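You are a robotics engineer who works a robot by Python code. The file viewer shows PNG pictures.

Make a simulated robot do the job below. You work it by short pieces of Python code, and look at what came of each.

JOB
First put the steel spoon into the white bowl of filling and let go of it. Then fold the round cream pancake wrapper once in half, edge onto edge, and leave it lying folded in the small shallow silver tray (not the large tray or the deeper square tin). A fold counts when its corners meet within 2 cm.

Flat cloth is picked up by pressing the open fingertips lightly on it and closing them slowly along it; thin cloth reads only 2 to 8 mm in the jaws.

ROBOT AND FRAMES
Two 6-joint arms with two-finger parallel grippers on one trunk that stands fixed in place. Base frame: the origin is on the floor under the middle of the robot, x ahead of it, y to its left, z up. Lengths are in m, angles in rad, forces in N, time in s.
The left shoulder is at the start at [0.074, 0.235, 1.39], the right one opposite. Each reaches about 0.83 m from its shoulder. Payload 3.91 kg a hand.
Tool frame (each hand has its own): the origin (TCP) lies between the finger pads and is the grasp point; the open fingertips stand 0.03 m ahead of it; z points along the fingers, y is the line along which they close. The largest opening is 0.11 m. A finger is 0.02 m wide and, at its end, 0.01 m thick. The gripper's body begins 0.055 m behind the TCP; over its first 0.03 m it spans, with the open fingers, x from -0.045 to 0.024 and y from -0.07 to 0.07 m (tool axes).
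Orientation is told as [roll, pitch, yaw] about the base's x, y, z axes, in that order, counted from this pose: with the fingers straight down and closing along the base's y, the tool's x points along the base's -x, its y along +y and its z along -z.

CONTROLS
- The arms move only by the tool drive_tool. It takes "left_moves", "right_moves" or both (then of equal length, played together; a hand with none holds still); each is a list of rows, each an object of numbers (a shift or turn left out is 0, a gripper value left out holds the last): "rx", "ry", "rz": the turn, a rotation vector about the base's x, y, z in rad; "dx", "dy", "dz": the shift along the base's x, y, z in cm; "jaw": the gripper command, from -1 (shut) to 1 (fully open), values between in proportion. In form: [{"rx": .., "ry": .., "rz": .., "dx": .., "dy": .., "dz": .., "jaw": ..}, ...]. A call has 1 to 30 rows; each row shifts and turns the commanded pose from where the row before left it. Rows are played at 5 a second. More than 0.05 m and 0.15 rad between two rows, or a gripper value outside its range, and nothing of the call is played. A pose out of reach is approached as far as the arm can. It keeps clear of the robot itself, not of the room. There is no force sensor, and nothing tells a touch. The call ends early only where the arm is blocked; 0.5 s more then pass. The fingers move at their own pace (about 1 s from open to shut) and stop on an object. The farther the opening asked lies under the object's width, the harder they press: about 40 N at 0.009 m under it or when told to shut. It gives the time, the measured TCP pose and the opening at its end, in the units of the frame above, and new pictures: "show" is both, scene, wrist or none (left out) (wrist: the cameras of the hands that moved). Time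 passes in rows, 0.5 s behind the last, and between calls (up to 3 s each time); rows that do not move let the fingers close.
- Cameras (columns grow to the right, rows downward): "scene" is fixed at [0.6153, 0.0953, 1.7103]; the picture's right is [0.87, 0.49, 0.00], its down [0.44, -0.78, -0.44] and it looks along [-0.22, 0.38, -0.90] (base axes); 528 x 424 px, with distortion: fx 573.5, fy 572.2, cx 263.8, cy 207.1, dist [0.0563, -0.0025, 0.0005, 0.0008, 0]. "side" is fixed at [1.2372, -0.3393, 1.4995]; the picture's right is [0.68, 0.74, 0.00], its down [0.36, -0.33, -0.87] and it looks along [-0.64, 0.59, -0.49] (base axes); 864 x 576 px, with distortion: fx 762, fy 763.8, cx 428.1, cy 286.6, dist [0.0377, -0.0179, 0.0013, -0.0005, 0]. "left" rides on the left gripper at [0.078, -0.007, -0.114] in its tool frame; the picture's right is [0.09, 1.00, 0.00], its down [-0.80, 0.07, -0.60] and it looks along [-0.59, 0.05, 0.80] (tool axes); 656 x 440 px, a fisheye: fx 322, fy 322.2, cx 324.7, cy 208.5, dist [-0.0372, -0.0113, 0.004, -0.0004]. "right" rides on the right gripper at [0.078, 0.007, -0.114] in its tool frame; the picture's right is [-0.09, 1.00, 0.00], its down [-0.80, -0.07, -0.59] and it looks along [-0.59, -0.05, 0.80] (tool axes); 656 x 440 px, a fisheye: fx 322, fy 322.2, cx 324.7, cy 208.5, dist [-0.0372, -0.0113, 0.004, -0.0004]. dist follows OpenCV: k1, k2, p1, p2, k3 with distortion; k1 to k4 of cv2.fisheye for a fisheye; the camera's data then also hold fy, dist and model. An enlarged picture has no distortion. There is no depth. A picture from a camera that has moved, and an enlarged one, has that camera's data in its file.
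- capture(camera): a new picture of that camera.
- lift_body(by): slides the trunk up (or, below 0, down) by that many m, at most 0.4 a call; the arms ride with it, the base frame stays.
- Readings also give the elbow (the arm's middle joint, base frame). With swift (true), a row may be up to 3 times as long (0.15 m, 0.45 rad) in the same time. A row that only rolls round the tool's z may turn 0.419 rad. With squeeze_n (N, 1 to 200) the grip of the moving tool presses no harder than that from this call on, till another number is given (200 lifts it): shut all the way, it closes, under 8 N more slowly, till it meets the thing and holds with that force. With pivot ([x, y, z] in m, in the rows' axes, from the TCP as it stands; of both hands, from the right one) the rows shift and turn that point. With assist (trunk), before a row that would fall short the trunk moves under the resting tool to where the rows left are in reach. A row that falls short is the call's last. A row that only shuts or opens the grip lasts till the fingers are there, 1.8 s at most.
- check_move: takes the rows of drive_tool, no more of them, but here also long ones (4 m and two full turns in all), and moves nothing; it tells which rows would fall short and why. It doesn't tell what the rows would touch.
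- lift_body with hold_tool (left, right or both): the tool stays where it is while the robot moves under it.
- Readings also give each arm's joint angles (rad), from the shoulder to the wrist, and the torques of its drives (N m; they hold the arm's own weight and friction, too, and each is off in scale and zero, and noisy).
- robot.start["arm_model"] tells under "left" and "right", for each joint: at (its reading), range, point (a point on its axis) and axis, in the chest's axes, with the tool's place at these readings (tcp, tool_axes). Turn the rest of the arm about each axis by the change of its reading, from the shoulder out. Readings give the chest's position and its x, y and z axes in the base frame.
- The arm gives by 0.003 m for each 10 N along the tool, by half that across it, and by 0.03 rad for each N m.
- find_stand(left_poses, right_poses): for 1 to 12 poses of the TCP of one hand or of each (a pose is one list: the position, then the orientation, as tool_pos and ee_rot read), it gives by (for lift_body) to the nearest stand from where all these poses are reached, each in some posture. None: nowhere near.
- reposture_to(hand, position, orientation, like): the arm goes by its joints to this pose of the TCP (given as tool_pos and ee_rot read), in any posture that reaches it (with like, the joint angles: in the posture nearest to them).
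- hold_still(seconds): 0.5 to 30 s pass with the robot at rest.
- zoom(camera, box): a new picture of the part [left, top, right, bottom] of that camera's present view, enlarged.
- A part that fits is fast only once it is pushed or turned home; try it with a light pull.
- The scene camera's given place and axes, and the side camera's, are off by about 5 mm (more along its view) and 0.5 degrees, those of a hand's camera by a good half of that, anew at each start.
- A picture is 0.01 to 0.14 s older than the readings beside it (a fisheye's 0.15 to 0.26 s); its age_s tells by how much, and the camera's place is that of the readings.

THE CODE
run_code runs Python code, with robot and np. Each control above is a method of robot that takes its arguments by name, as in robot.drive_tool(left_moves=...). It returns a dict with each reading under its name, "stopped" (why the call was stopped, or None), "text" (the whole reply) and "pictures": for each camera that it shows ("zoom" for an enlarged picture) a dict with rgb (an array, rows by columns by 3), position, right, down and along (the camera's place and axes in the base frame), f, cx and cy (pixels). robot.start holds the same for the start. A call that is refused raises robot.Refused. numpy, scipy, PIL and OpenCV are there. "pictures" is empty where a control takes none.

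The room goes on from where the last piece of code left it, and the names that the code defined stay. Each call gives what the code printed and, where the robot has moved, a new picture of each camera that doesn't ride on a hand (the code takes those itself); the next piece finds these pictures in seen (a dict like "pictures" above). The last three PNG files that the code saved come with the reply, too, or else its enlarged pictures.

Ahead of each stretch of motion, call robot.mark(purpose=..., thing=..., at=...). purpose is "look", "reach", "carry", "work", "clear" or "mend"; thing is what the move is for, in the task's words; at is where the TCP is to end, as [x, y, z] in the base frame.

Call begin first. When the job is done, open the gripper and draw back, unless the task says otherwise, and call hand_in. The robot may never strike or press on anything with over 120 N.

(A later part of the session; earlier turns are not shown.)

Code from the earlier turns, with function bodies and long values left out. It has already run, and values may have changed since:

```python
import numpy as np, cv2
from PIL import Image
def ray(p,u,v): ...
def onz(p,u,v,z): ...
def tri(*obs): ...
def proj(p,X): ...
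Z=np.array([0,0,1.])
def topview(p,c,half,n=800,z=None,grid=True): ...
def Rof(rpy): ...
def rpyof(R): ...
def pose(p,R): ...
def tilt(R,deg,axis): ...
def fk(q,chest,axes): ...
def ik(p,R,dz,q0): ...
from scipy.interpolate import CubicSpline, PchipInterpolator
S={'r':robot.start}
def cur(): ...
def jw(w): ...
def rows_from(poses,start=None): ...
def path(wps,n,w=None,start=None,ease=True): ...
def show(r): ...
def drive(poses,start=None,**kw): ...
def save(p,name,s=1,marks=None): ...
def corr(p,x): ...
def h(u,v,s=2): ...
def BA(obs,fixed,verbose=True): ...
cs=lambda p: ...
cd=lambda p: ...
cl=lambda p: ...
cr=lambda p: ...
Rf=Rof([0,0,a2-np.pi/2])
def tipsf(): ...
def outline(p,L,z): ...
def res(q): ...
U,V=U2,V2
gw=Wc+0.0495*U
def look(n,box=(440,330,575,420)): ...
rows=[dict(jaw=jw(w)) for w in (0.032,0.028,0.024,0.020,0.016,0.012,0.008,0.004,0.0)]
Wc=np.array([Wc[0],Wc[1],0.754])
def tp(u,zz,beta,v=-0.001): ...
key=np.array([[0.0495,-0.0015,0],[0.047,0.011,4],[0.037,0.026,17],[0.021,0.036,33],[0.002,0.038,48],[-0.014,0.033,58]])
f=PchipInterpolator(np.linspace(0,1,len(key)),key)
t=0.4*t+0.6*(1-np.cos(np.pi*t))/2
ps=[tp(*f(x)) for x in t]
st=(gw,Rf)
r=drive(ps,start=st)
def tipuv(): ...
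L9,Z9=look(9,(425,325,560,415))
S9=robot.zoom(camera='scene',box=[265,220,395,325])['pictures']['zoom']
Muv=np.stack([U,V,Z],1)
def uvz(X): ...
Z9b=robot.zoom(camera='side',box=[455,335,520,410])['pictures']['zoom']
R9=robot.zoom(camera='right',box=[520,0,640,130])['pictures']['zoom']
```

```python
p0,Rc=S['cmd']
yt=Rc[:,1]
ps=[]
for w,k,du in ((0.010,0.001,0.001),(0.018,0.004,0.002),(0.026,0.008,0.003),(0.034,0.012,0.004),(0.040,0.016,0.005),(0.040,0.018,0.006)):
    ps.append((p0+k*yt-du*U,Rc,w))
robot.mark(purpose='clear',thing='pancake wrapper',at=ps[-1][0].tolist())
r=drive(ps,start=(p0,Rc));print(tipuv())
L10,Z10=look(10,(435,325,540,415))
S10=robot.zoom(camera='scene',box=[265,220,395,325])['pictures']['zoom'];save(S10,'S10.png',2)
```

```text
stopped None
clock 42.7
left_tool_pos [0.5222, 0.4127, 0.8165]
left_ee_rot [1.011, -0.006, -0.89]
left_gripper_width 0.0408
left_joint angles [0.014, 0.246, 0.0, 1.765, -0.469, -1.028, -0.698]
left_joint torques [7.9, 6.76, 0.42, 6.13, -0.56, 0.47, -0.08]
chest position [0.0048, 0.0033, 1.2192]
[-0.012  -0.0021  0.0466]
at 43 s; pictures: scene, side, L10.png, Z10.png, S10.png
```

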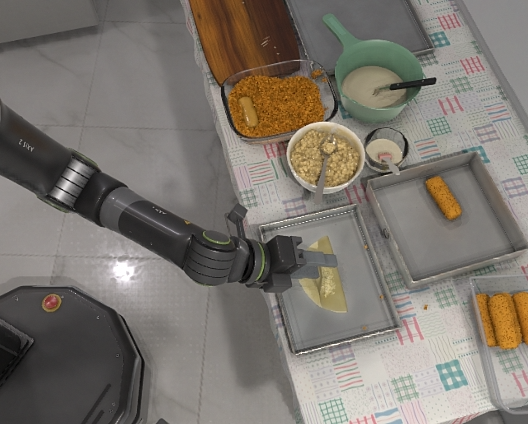

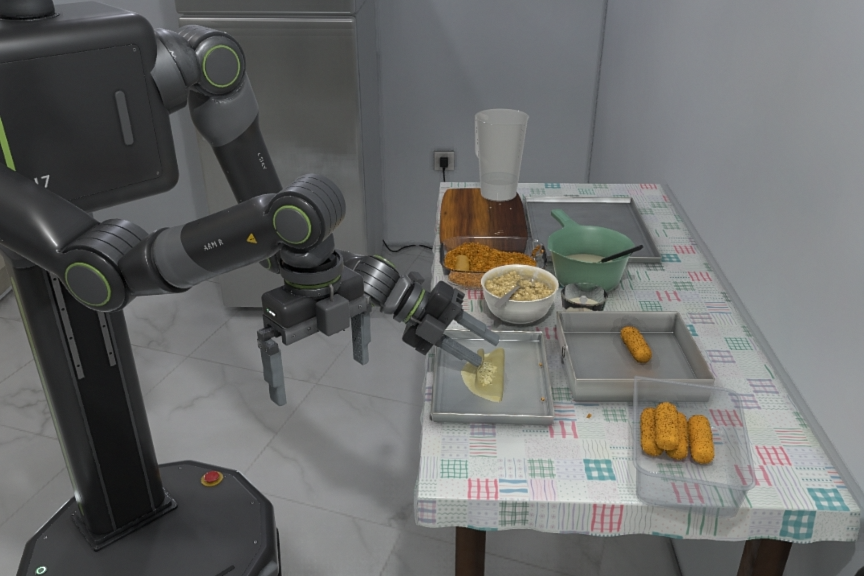

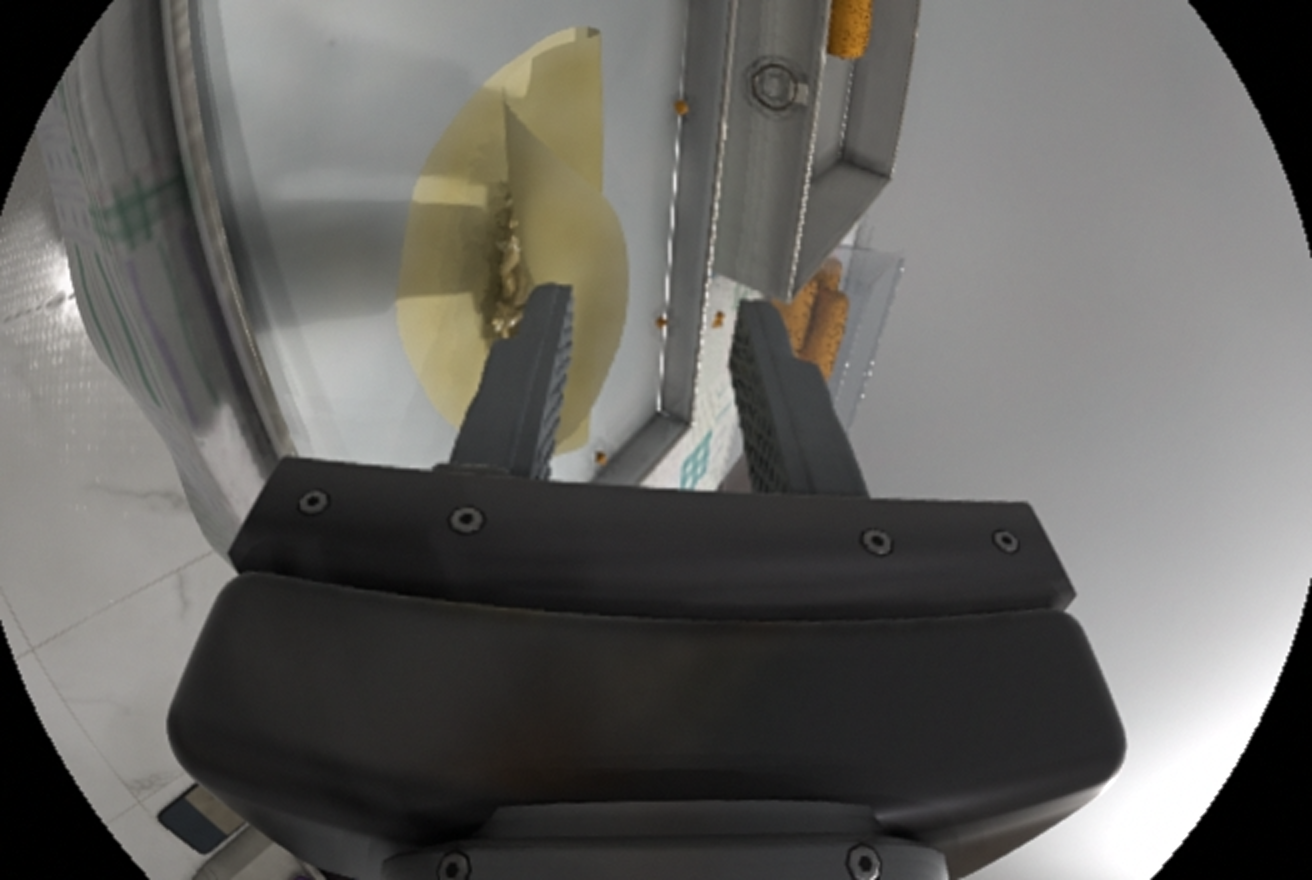

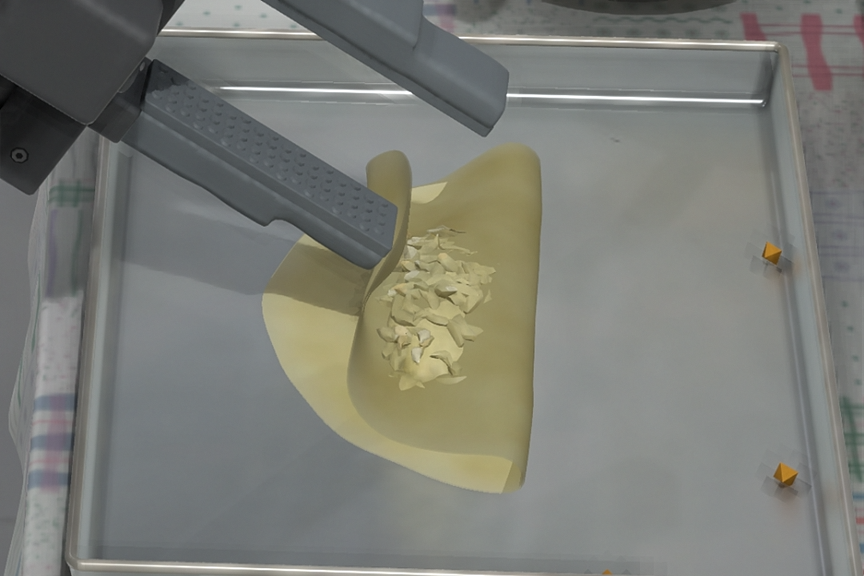

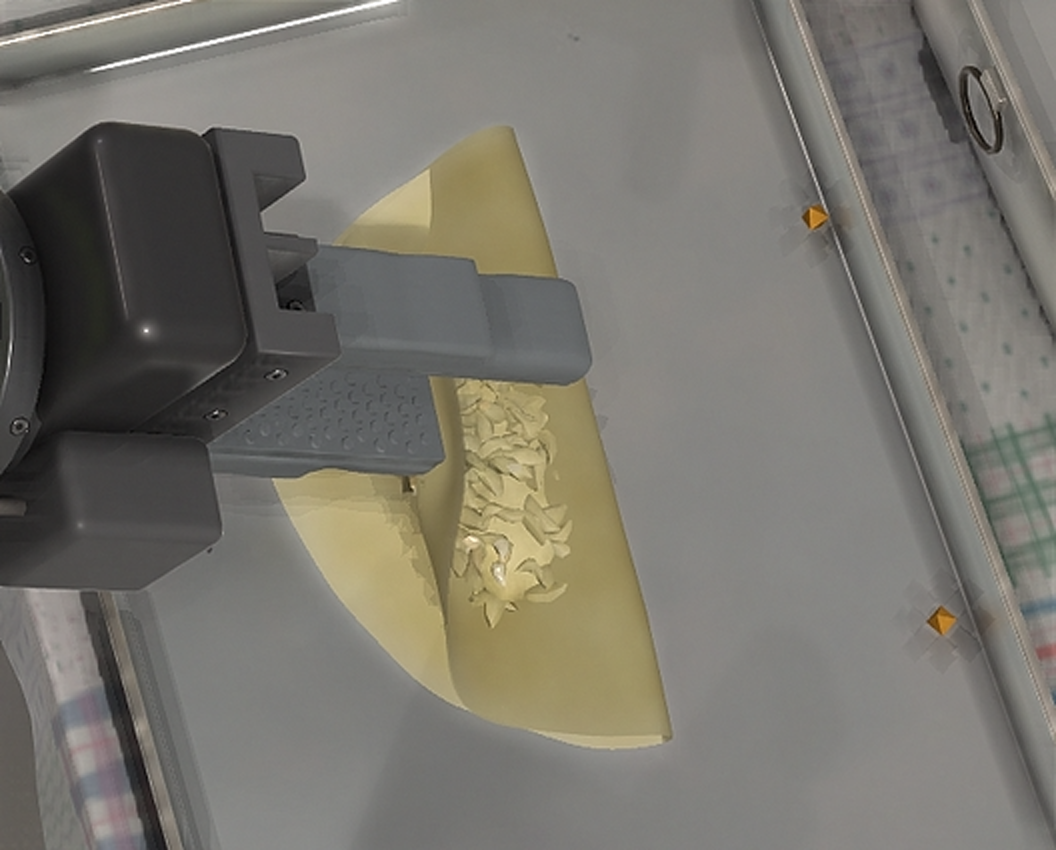

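```python
p0,Rc=S['cmd']
e1=p0-0.06*U+0.012*Z
robot.mark(purpose='clear',thing='pancake wrapper',at=e1.tolist())
ps=path([(p0-0.03*U+0.001*Z,Rc),(e1,Rc)],12,start=(p0,Rc))
print(robot.check_move(left_moves=rows_from(ps,(p0,Rc)))['text'])
r=drive(ps,start=(p0,Rc));print(tipuv())
L11,Z11=look(11,(435,325,540,415))
S11=robot.zoom(camera='scene',box=[265,220,395,325])['pictures']['zoom'];save(S11,'S11.png',2)
```

```text
every row is in reach
stopped None
clock 45.7
left_tool_pos [0.4762, 0.3772, 0.8263]
left_ee_rot [1.011, -0.006, -0.89]
left_gripper_width 0.0408
left_joint angles [-0.105, 0.124, 0.0, 1.937, -0.548, -1.058, -0.771]
left_joint torques [5.81, 4.72, 0.55, 6.06, -0.49, 0.61, -0.02]
chest position [0.0045, 0.003, 1.2192]
[-0.0701 -0.0009  0.0564]
at 46 s; pictures: scene, side, L11.png, Z11.png, S11.png
```

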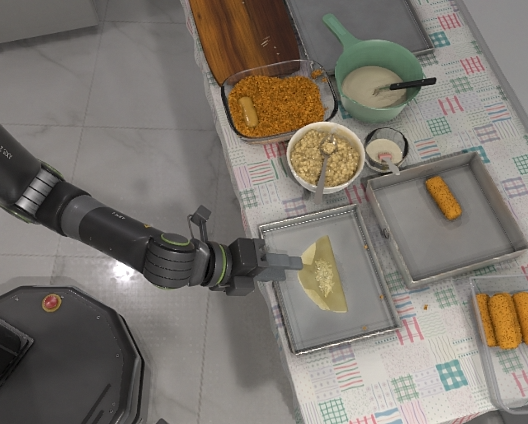

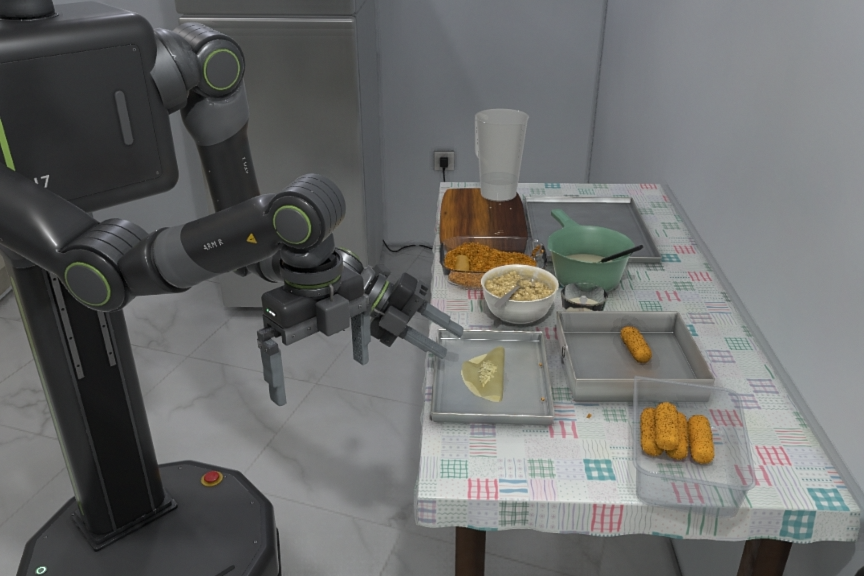

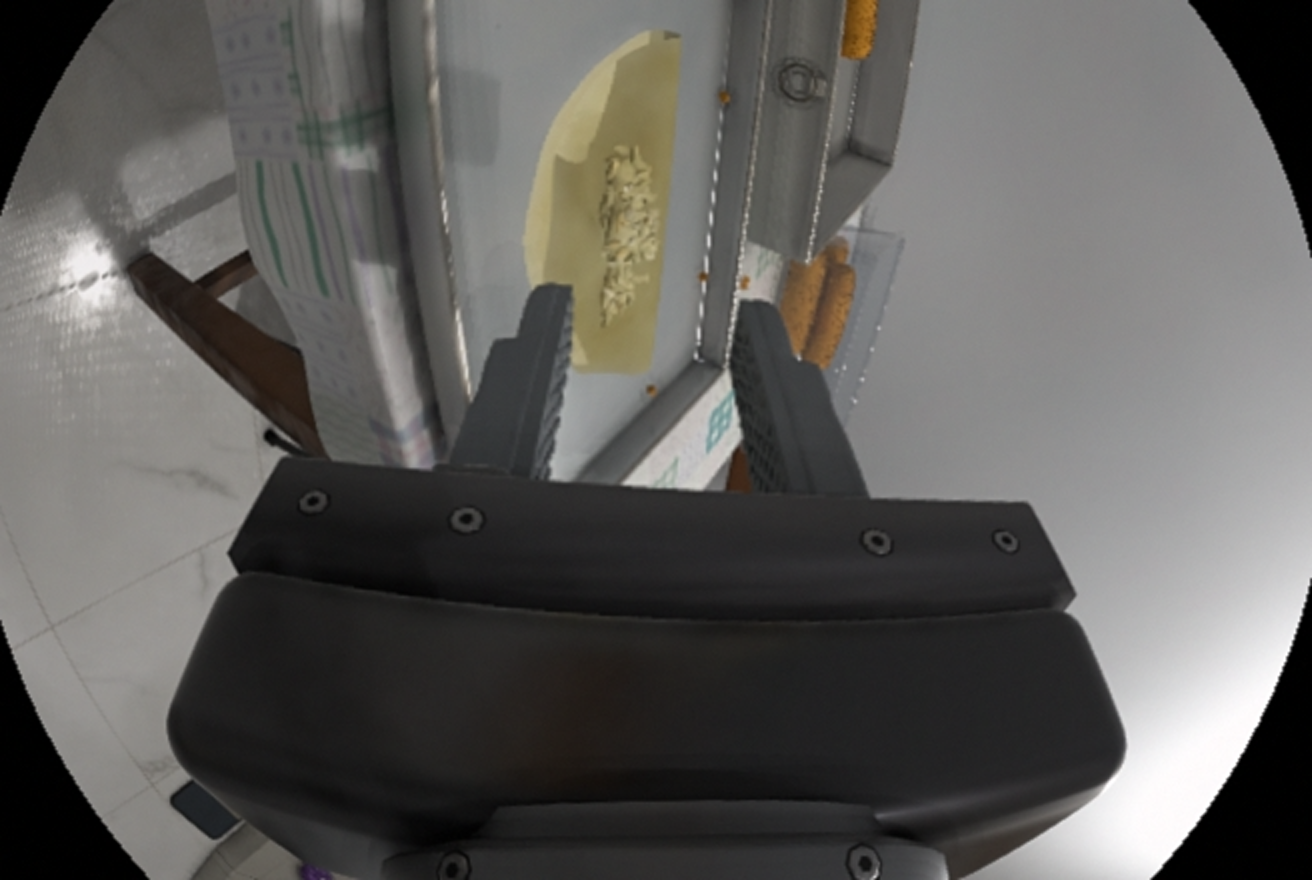

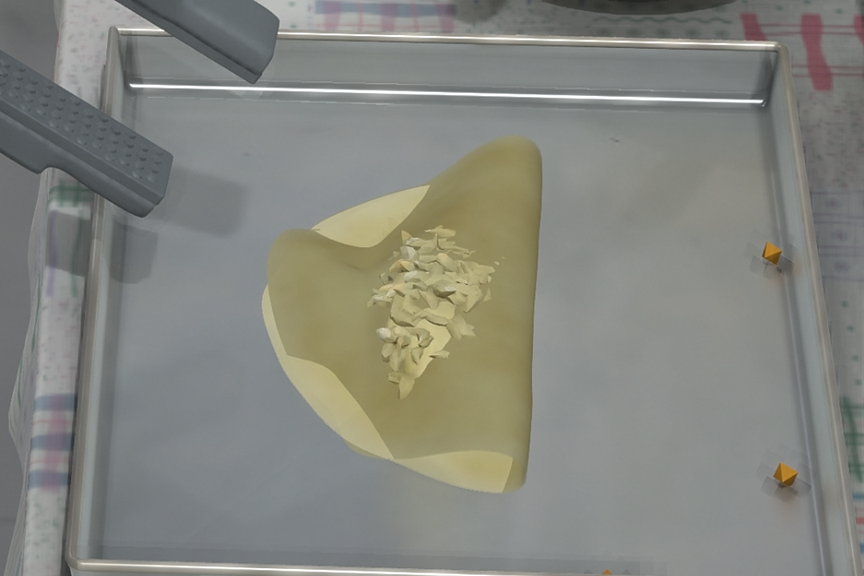

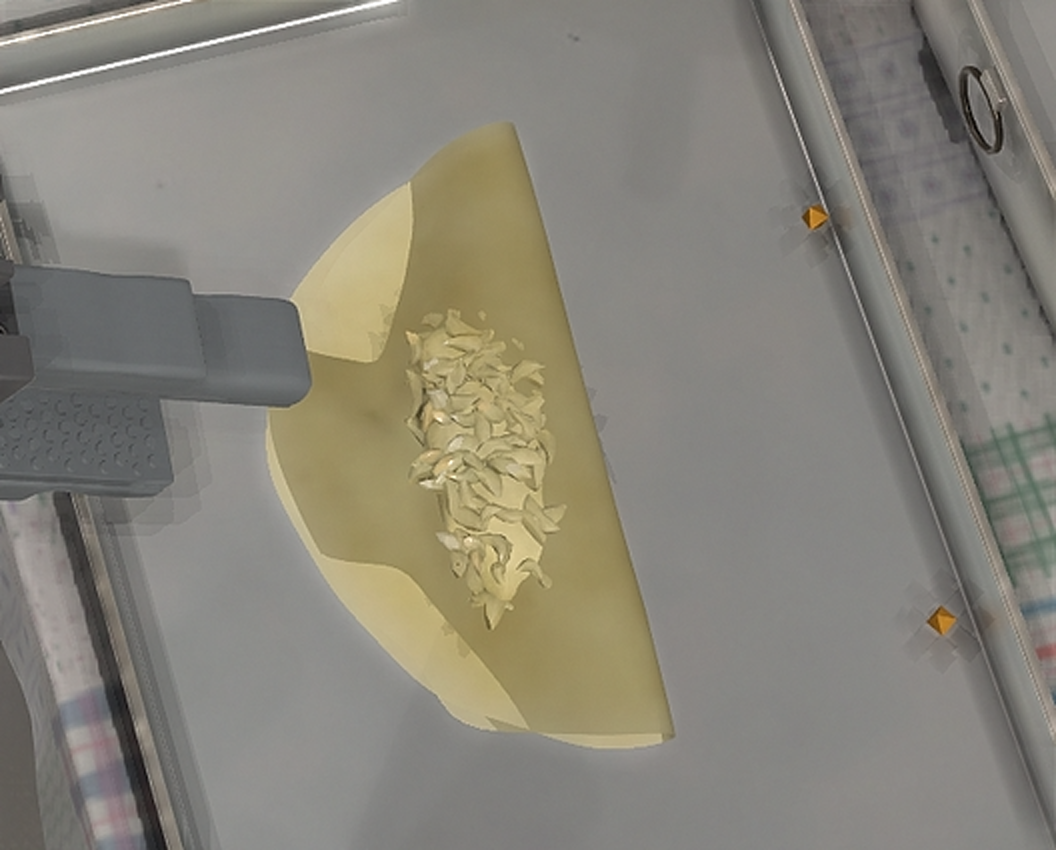

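```python
S12=robot.zoom(camera='scene',box=[285,232,365,318])['pictures']['zoom']
Z12=robot.zoom(camera='side',box=[452,342,514,406])['pictures']['zoom']
L12=robot.zoom(camera='left',box=[230,0,380,200])['pictures']['zoom']
def enh(im,g=2.2):
    m=np.array([165,155,105.]);return np.clip((im.astype(float)-m)*g+m,0,255).astype(np.uint8)
c0=Wc-0.02*U
Image.fromarray(enh(np.hstack([topview(cs(S12),c0,0.08,z=0.7545),topview(cd(Z12),c0,0.08,z=0.7545)]),1.8)).save('top.png')
Image.fromarray(enh(cv2.resize(L12['rgb'],None,fx=2,fy=2,interpolation=cv2.INTER_CUBIC),1.8)).save('L12.png')
R12=robot.zoom(camera='right',box=[555,50,625,120])['pictures']['zoom'];save(R12,'R12.png')
```

```text
at 46 s; pictures: top.png, L12.png, R12.png
```

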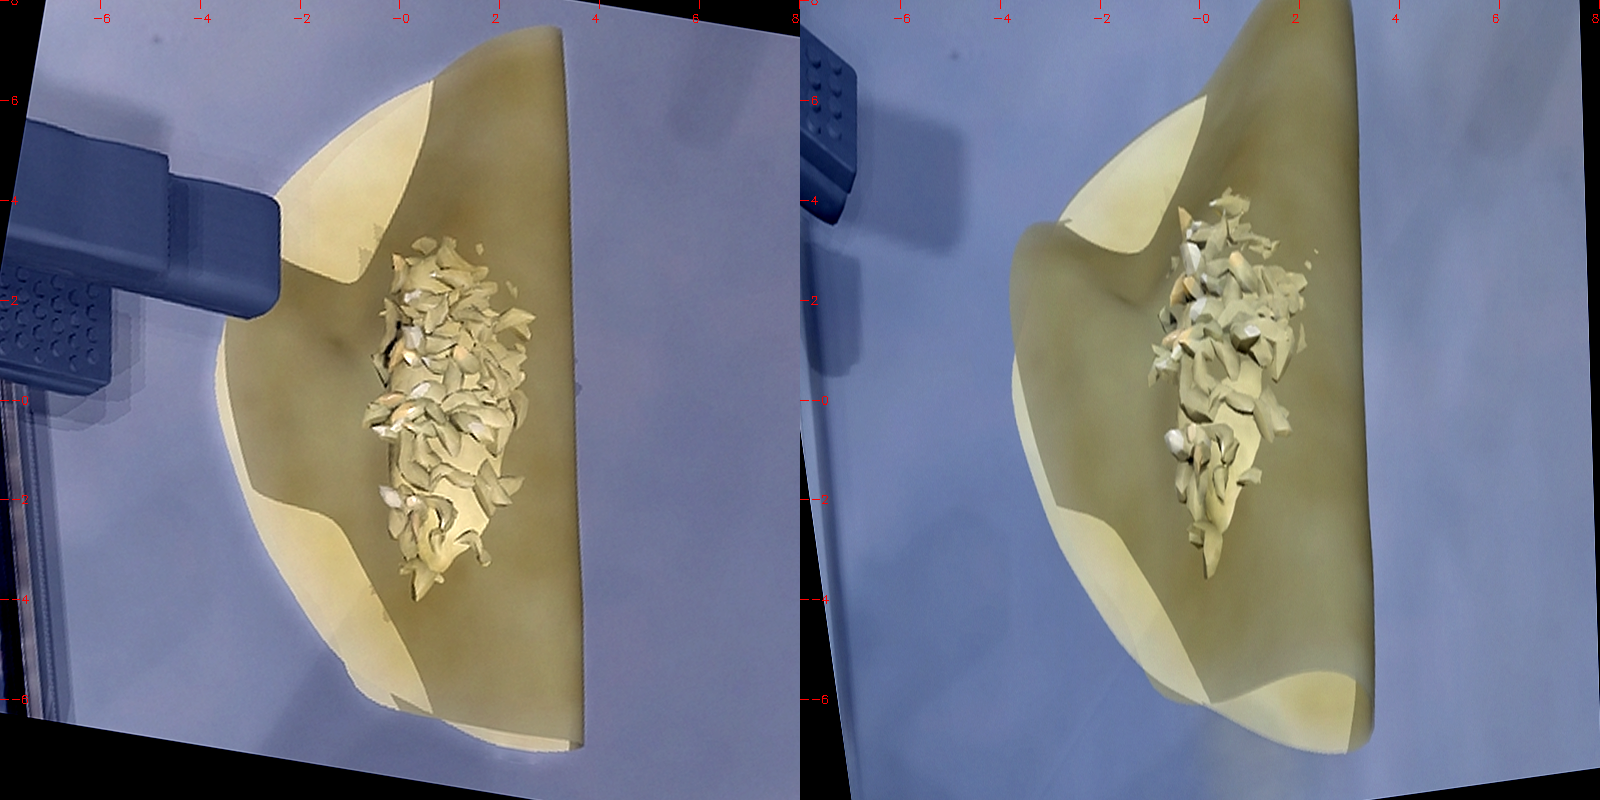

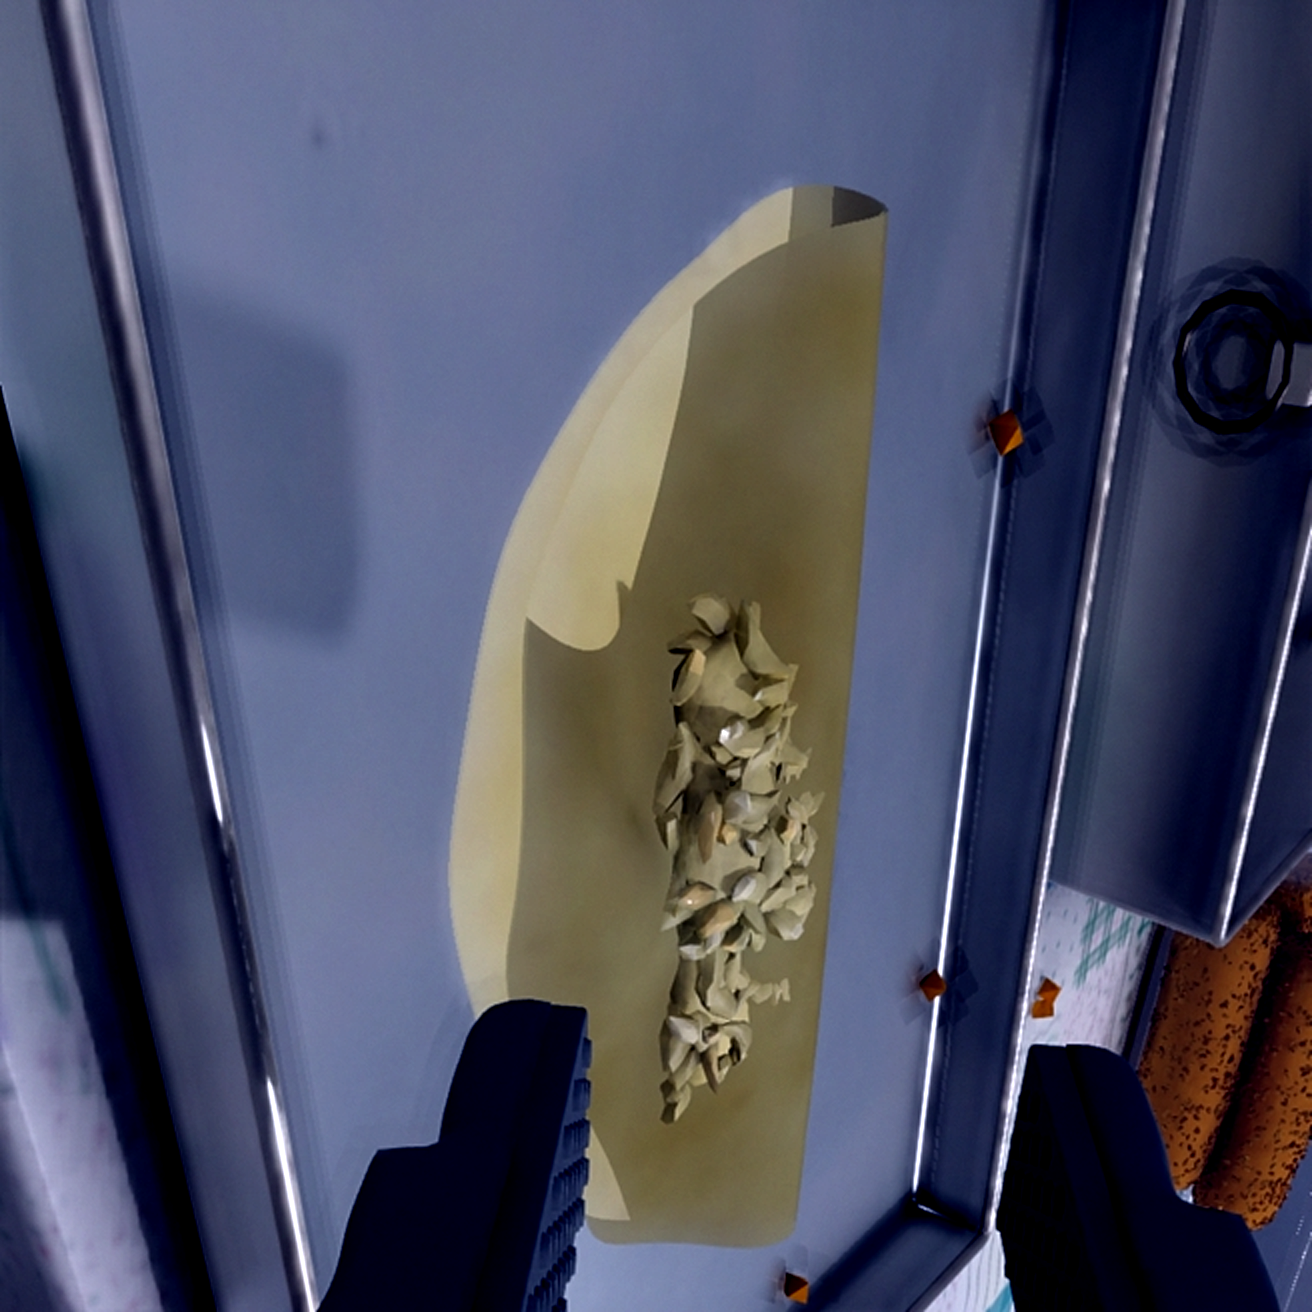

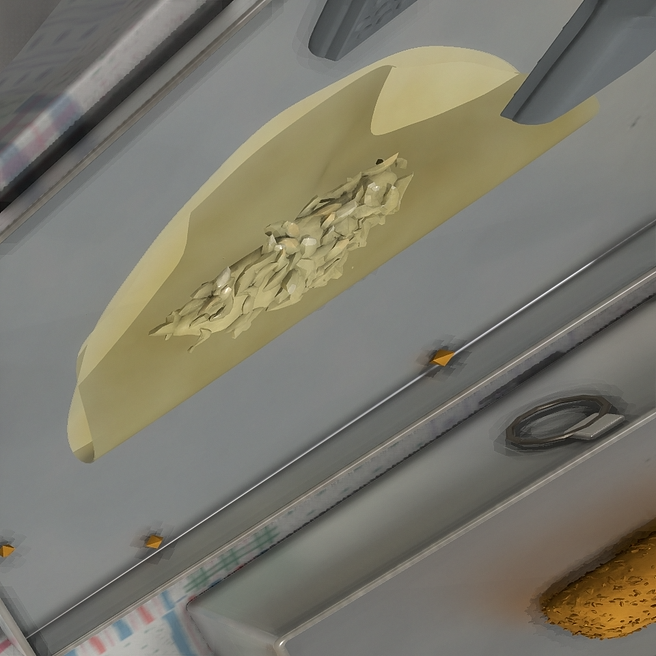

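```python
p0,Rc=S['cmd']
e2=p0-0.05*U+0.10*Z;R2=tilt(Rf,-35,V)
robot.mark(purpose='clear',thing='pancake wrapper',at=e2.tolist())
ps=path([(e2,R2)],9,start=(p0,Rc))
ps=[(p,R,None if i<2 else min(0.11,0.04+0.014*(i-1))) for i,(p,R,_) in enumerate(ps)]
c=robot.check_move(left_moves=rows_from(ps,(p0,Rc)))['text'];print(c)
if 'every row is in reach' in c:
    r=drive(ps,start=(p0,Rc))
S13=robot.zoom(camera='scene',box=[285,232,365,318])['pictures']['zoom']
Z13=robot.zoom(camera='side',box=[452,342,514,406])['pictures']['zoom']
Image.fromarray(enh(np.hstack([topview(cs(S13),c0,0.08,z=0.7545),topview(cd(Z13),c0,0.08,z=0.7545)]),1.8)).save('top.png')
Z14=robot.zoom(camera='side',box=[420,245,620,430])['pictures']['zoom'];save(Z14,'Z14.png')
a=robot.start['pictures']['scene']['rgb'];b=robot.capture(camera='scene')['pictures']['scene']['rgb']
Image.fromarray(cv2.resize(np.hstack([a[:,200:],b[:,200:]]),None,fx=2,fy=2,interpolation=cv2.INTER_CUBIC)).save('cmp.png')
```

```text
every row is in reach
stopped None
clock 47.8
left_tool_pos [0.4376, 0.3456, 0.9276]
left_ee_rot [0.618, -0.001, -0.888]
left_gripper_width 0.1099
left_joint angles [0.11, 0.269, 0.0, 2.307, -0.147, -1.937, -0.909]
left_joint torques [8.15, 5.43, 0.39, 3.74, -0.49, 0.38, -0.14]
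chest position [0.0048, 0.0033, 1.2192]
at 48 s; pictures: scene, side, top.png, Z14.png, cmp.png
```

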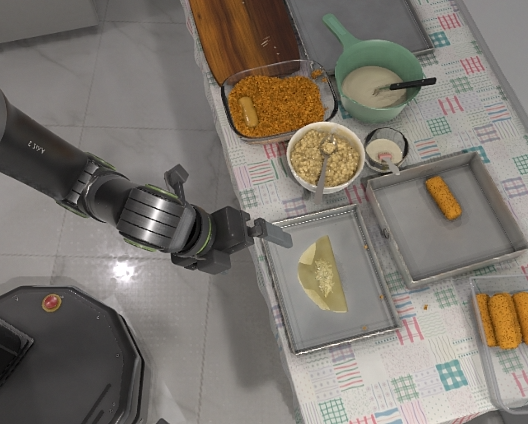

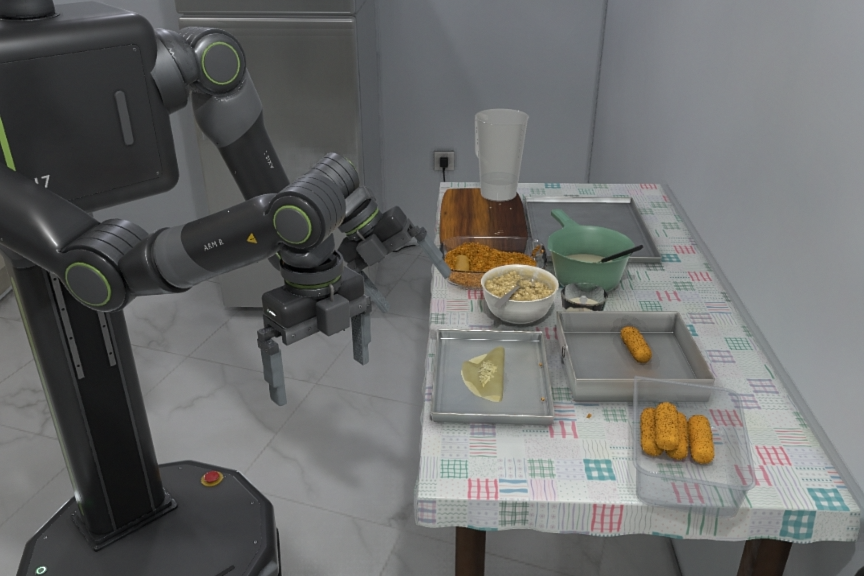

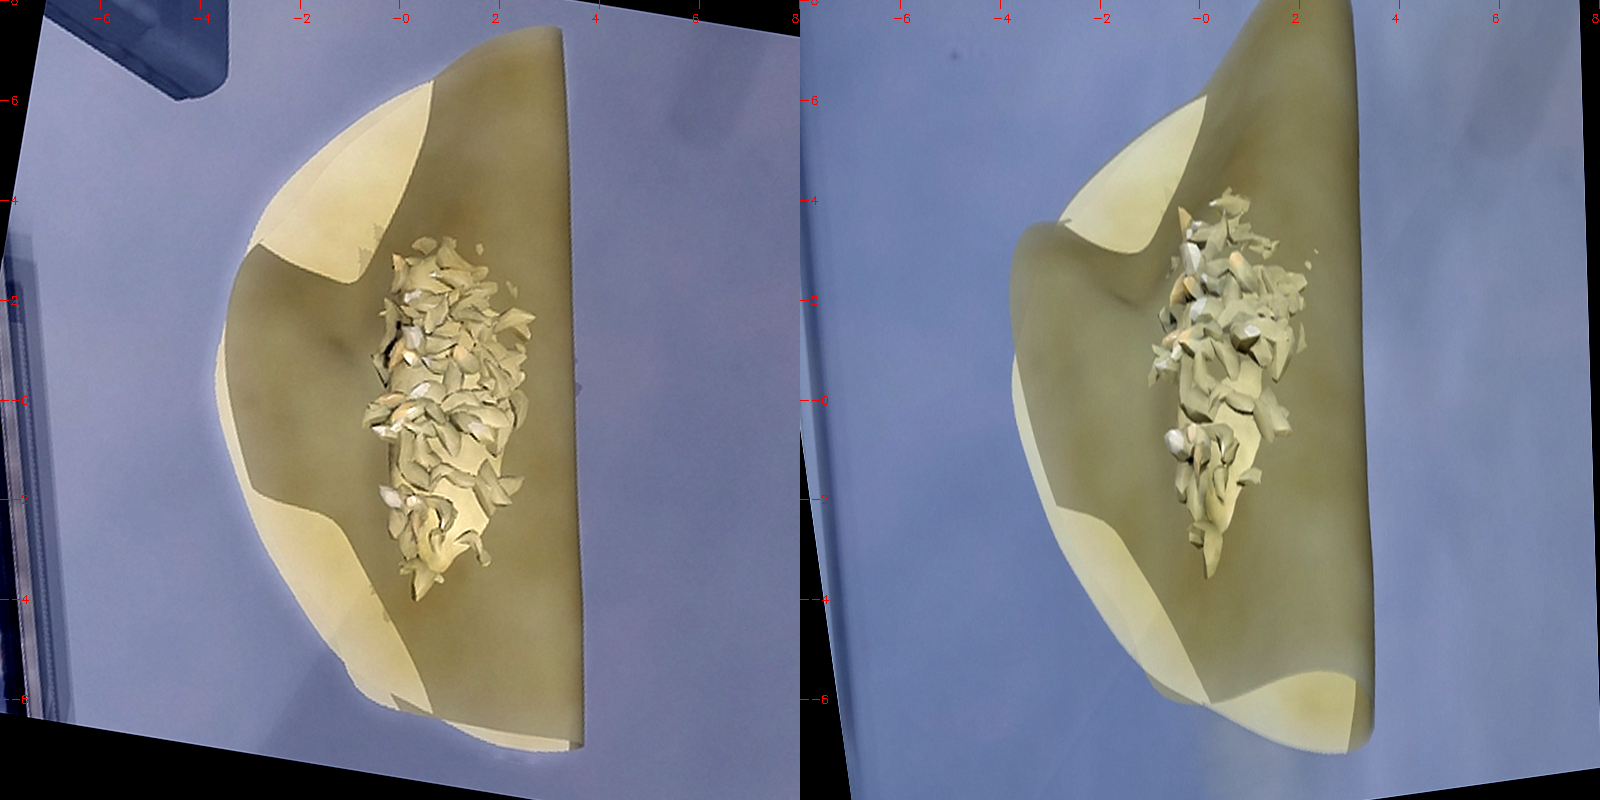

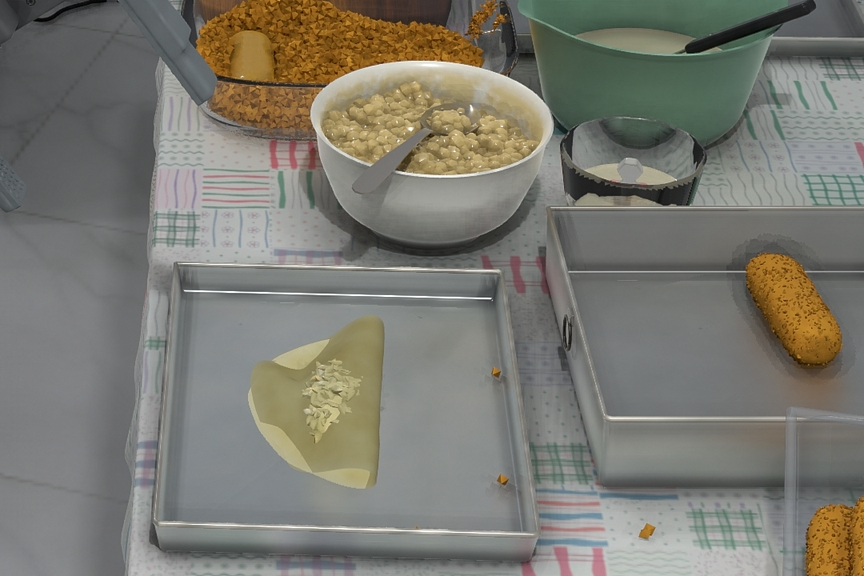

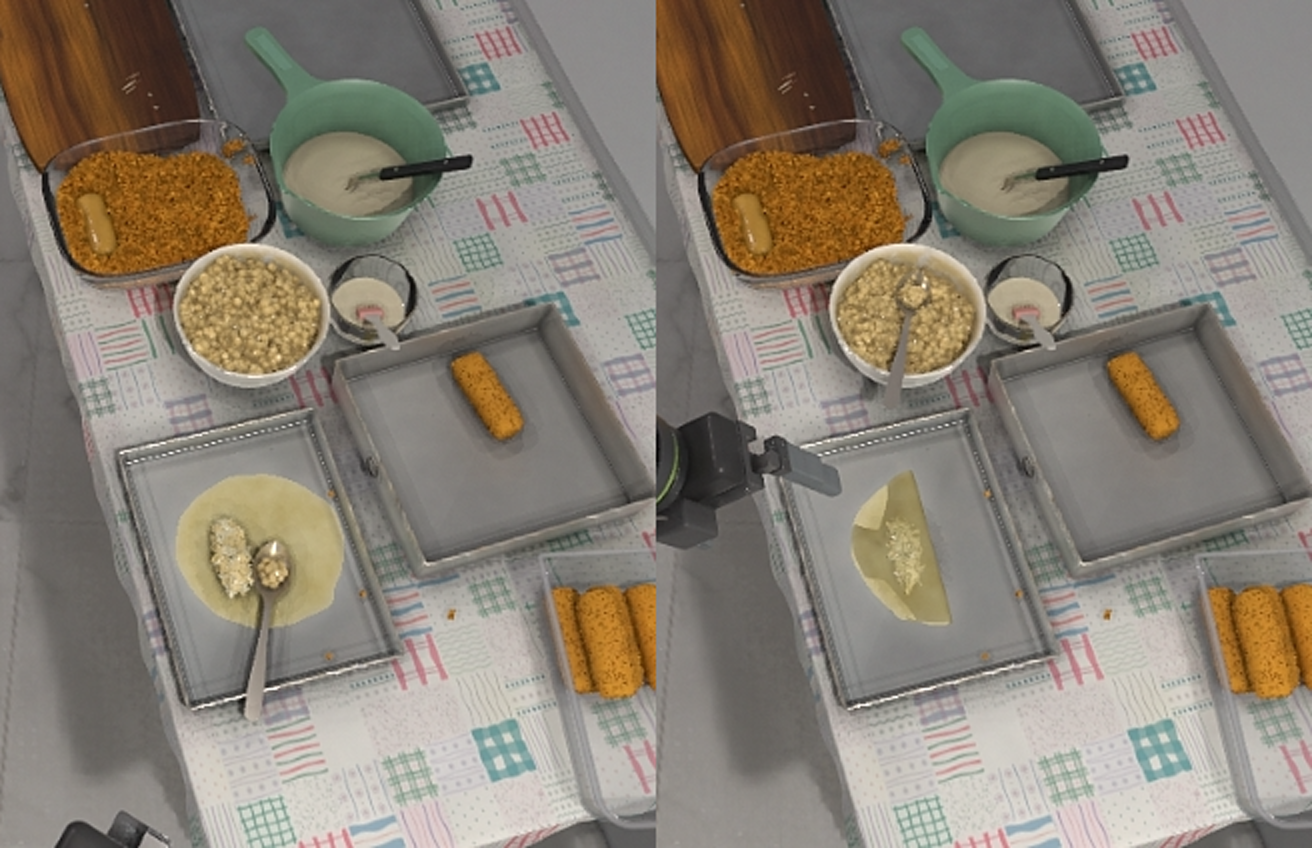

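Request:
hand_in()

```text
Handed in.
```

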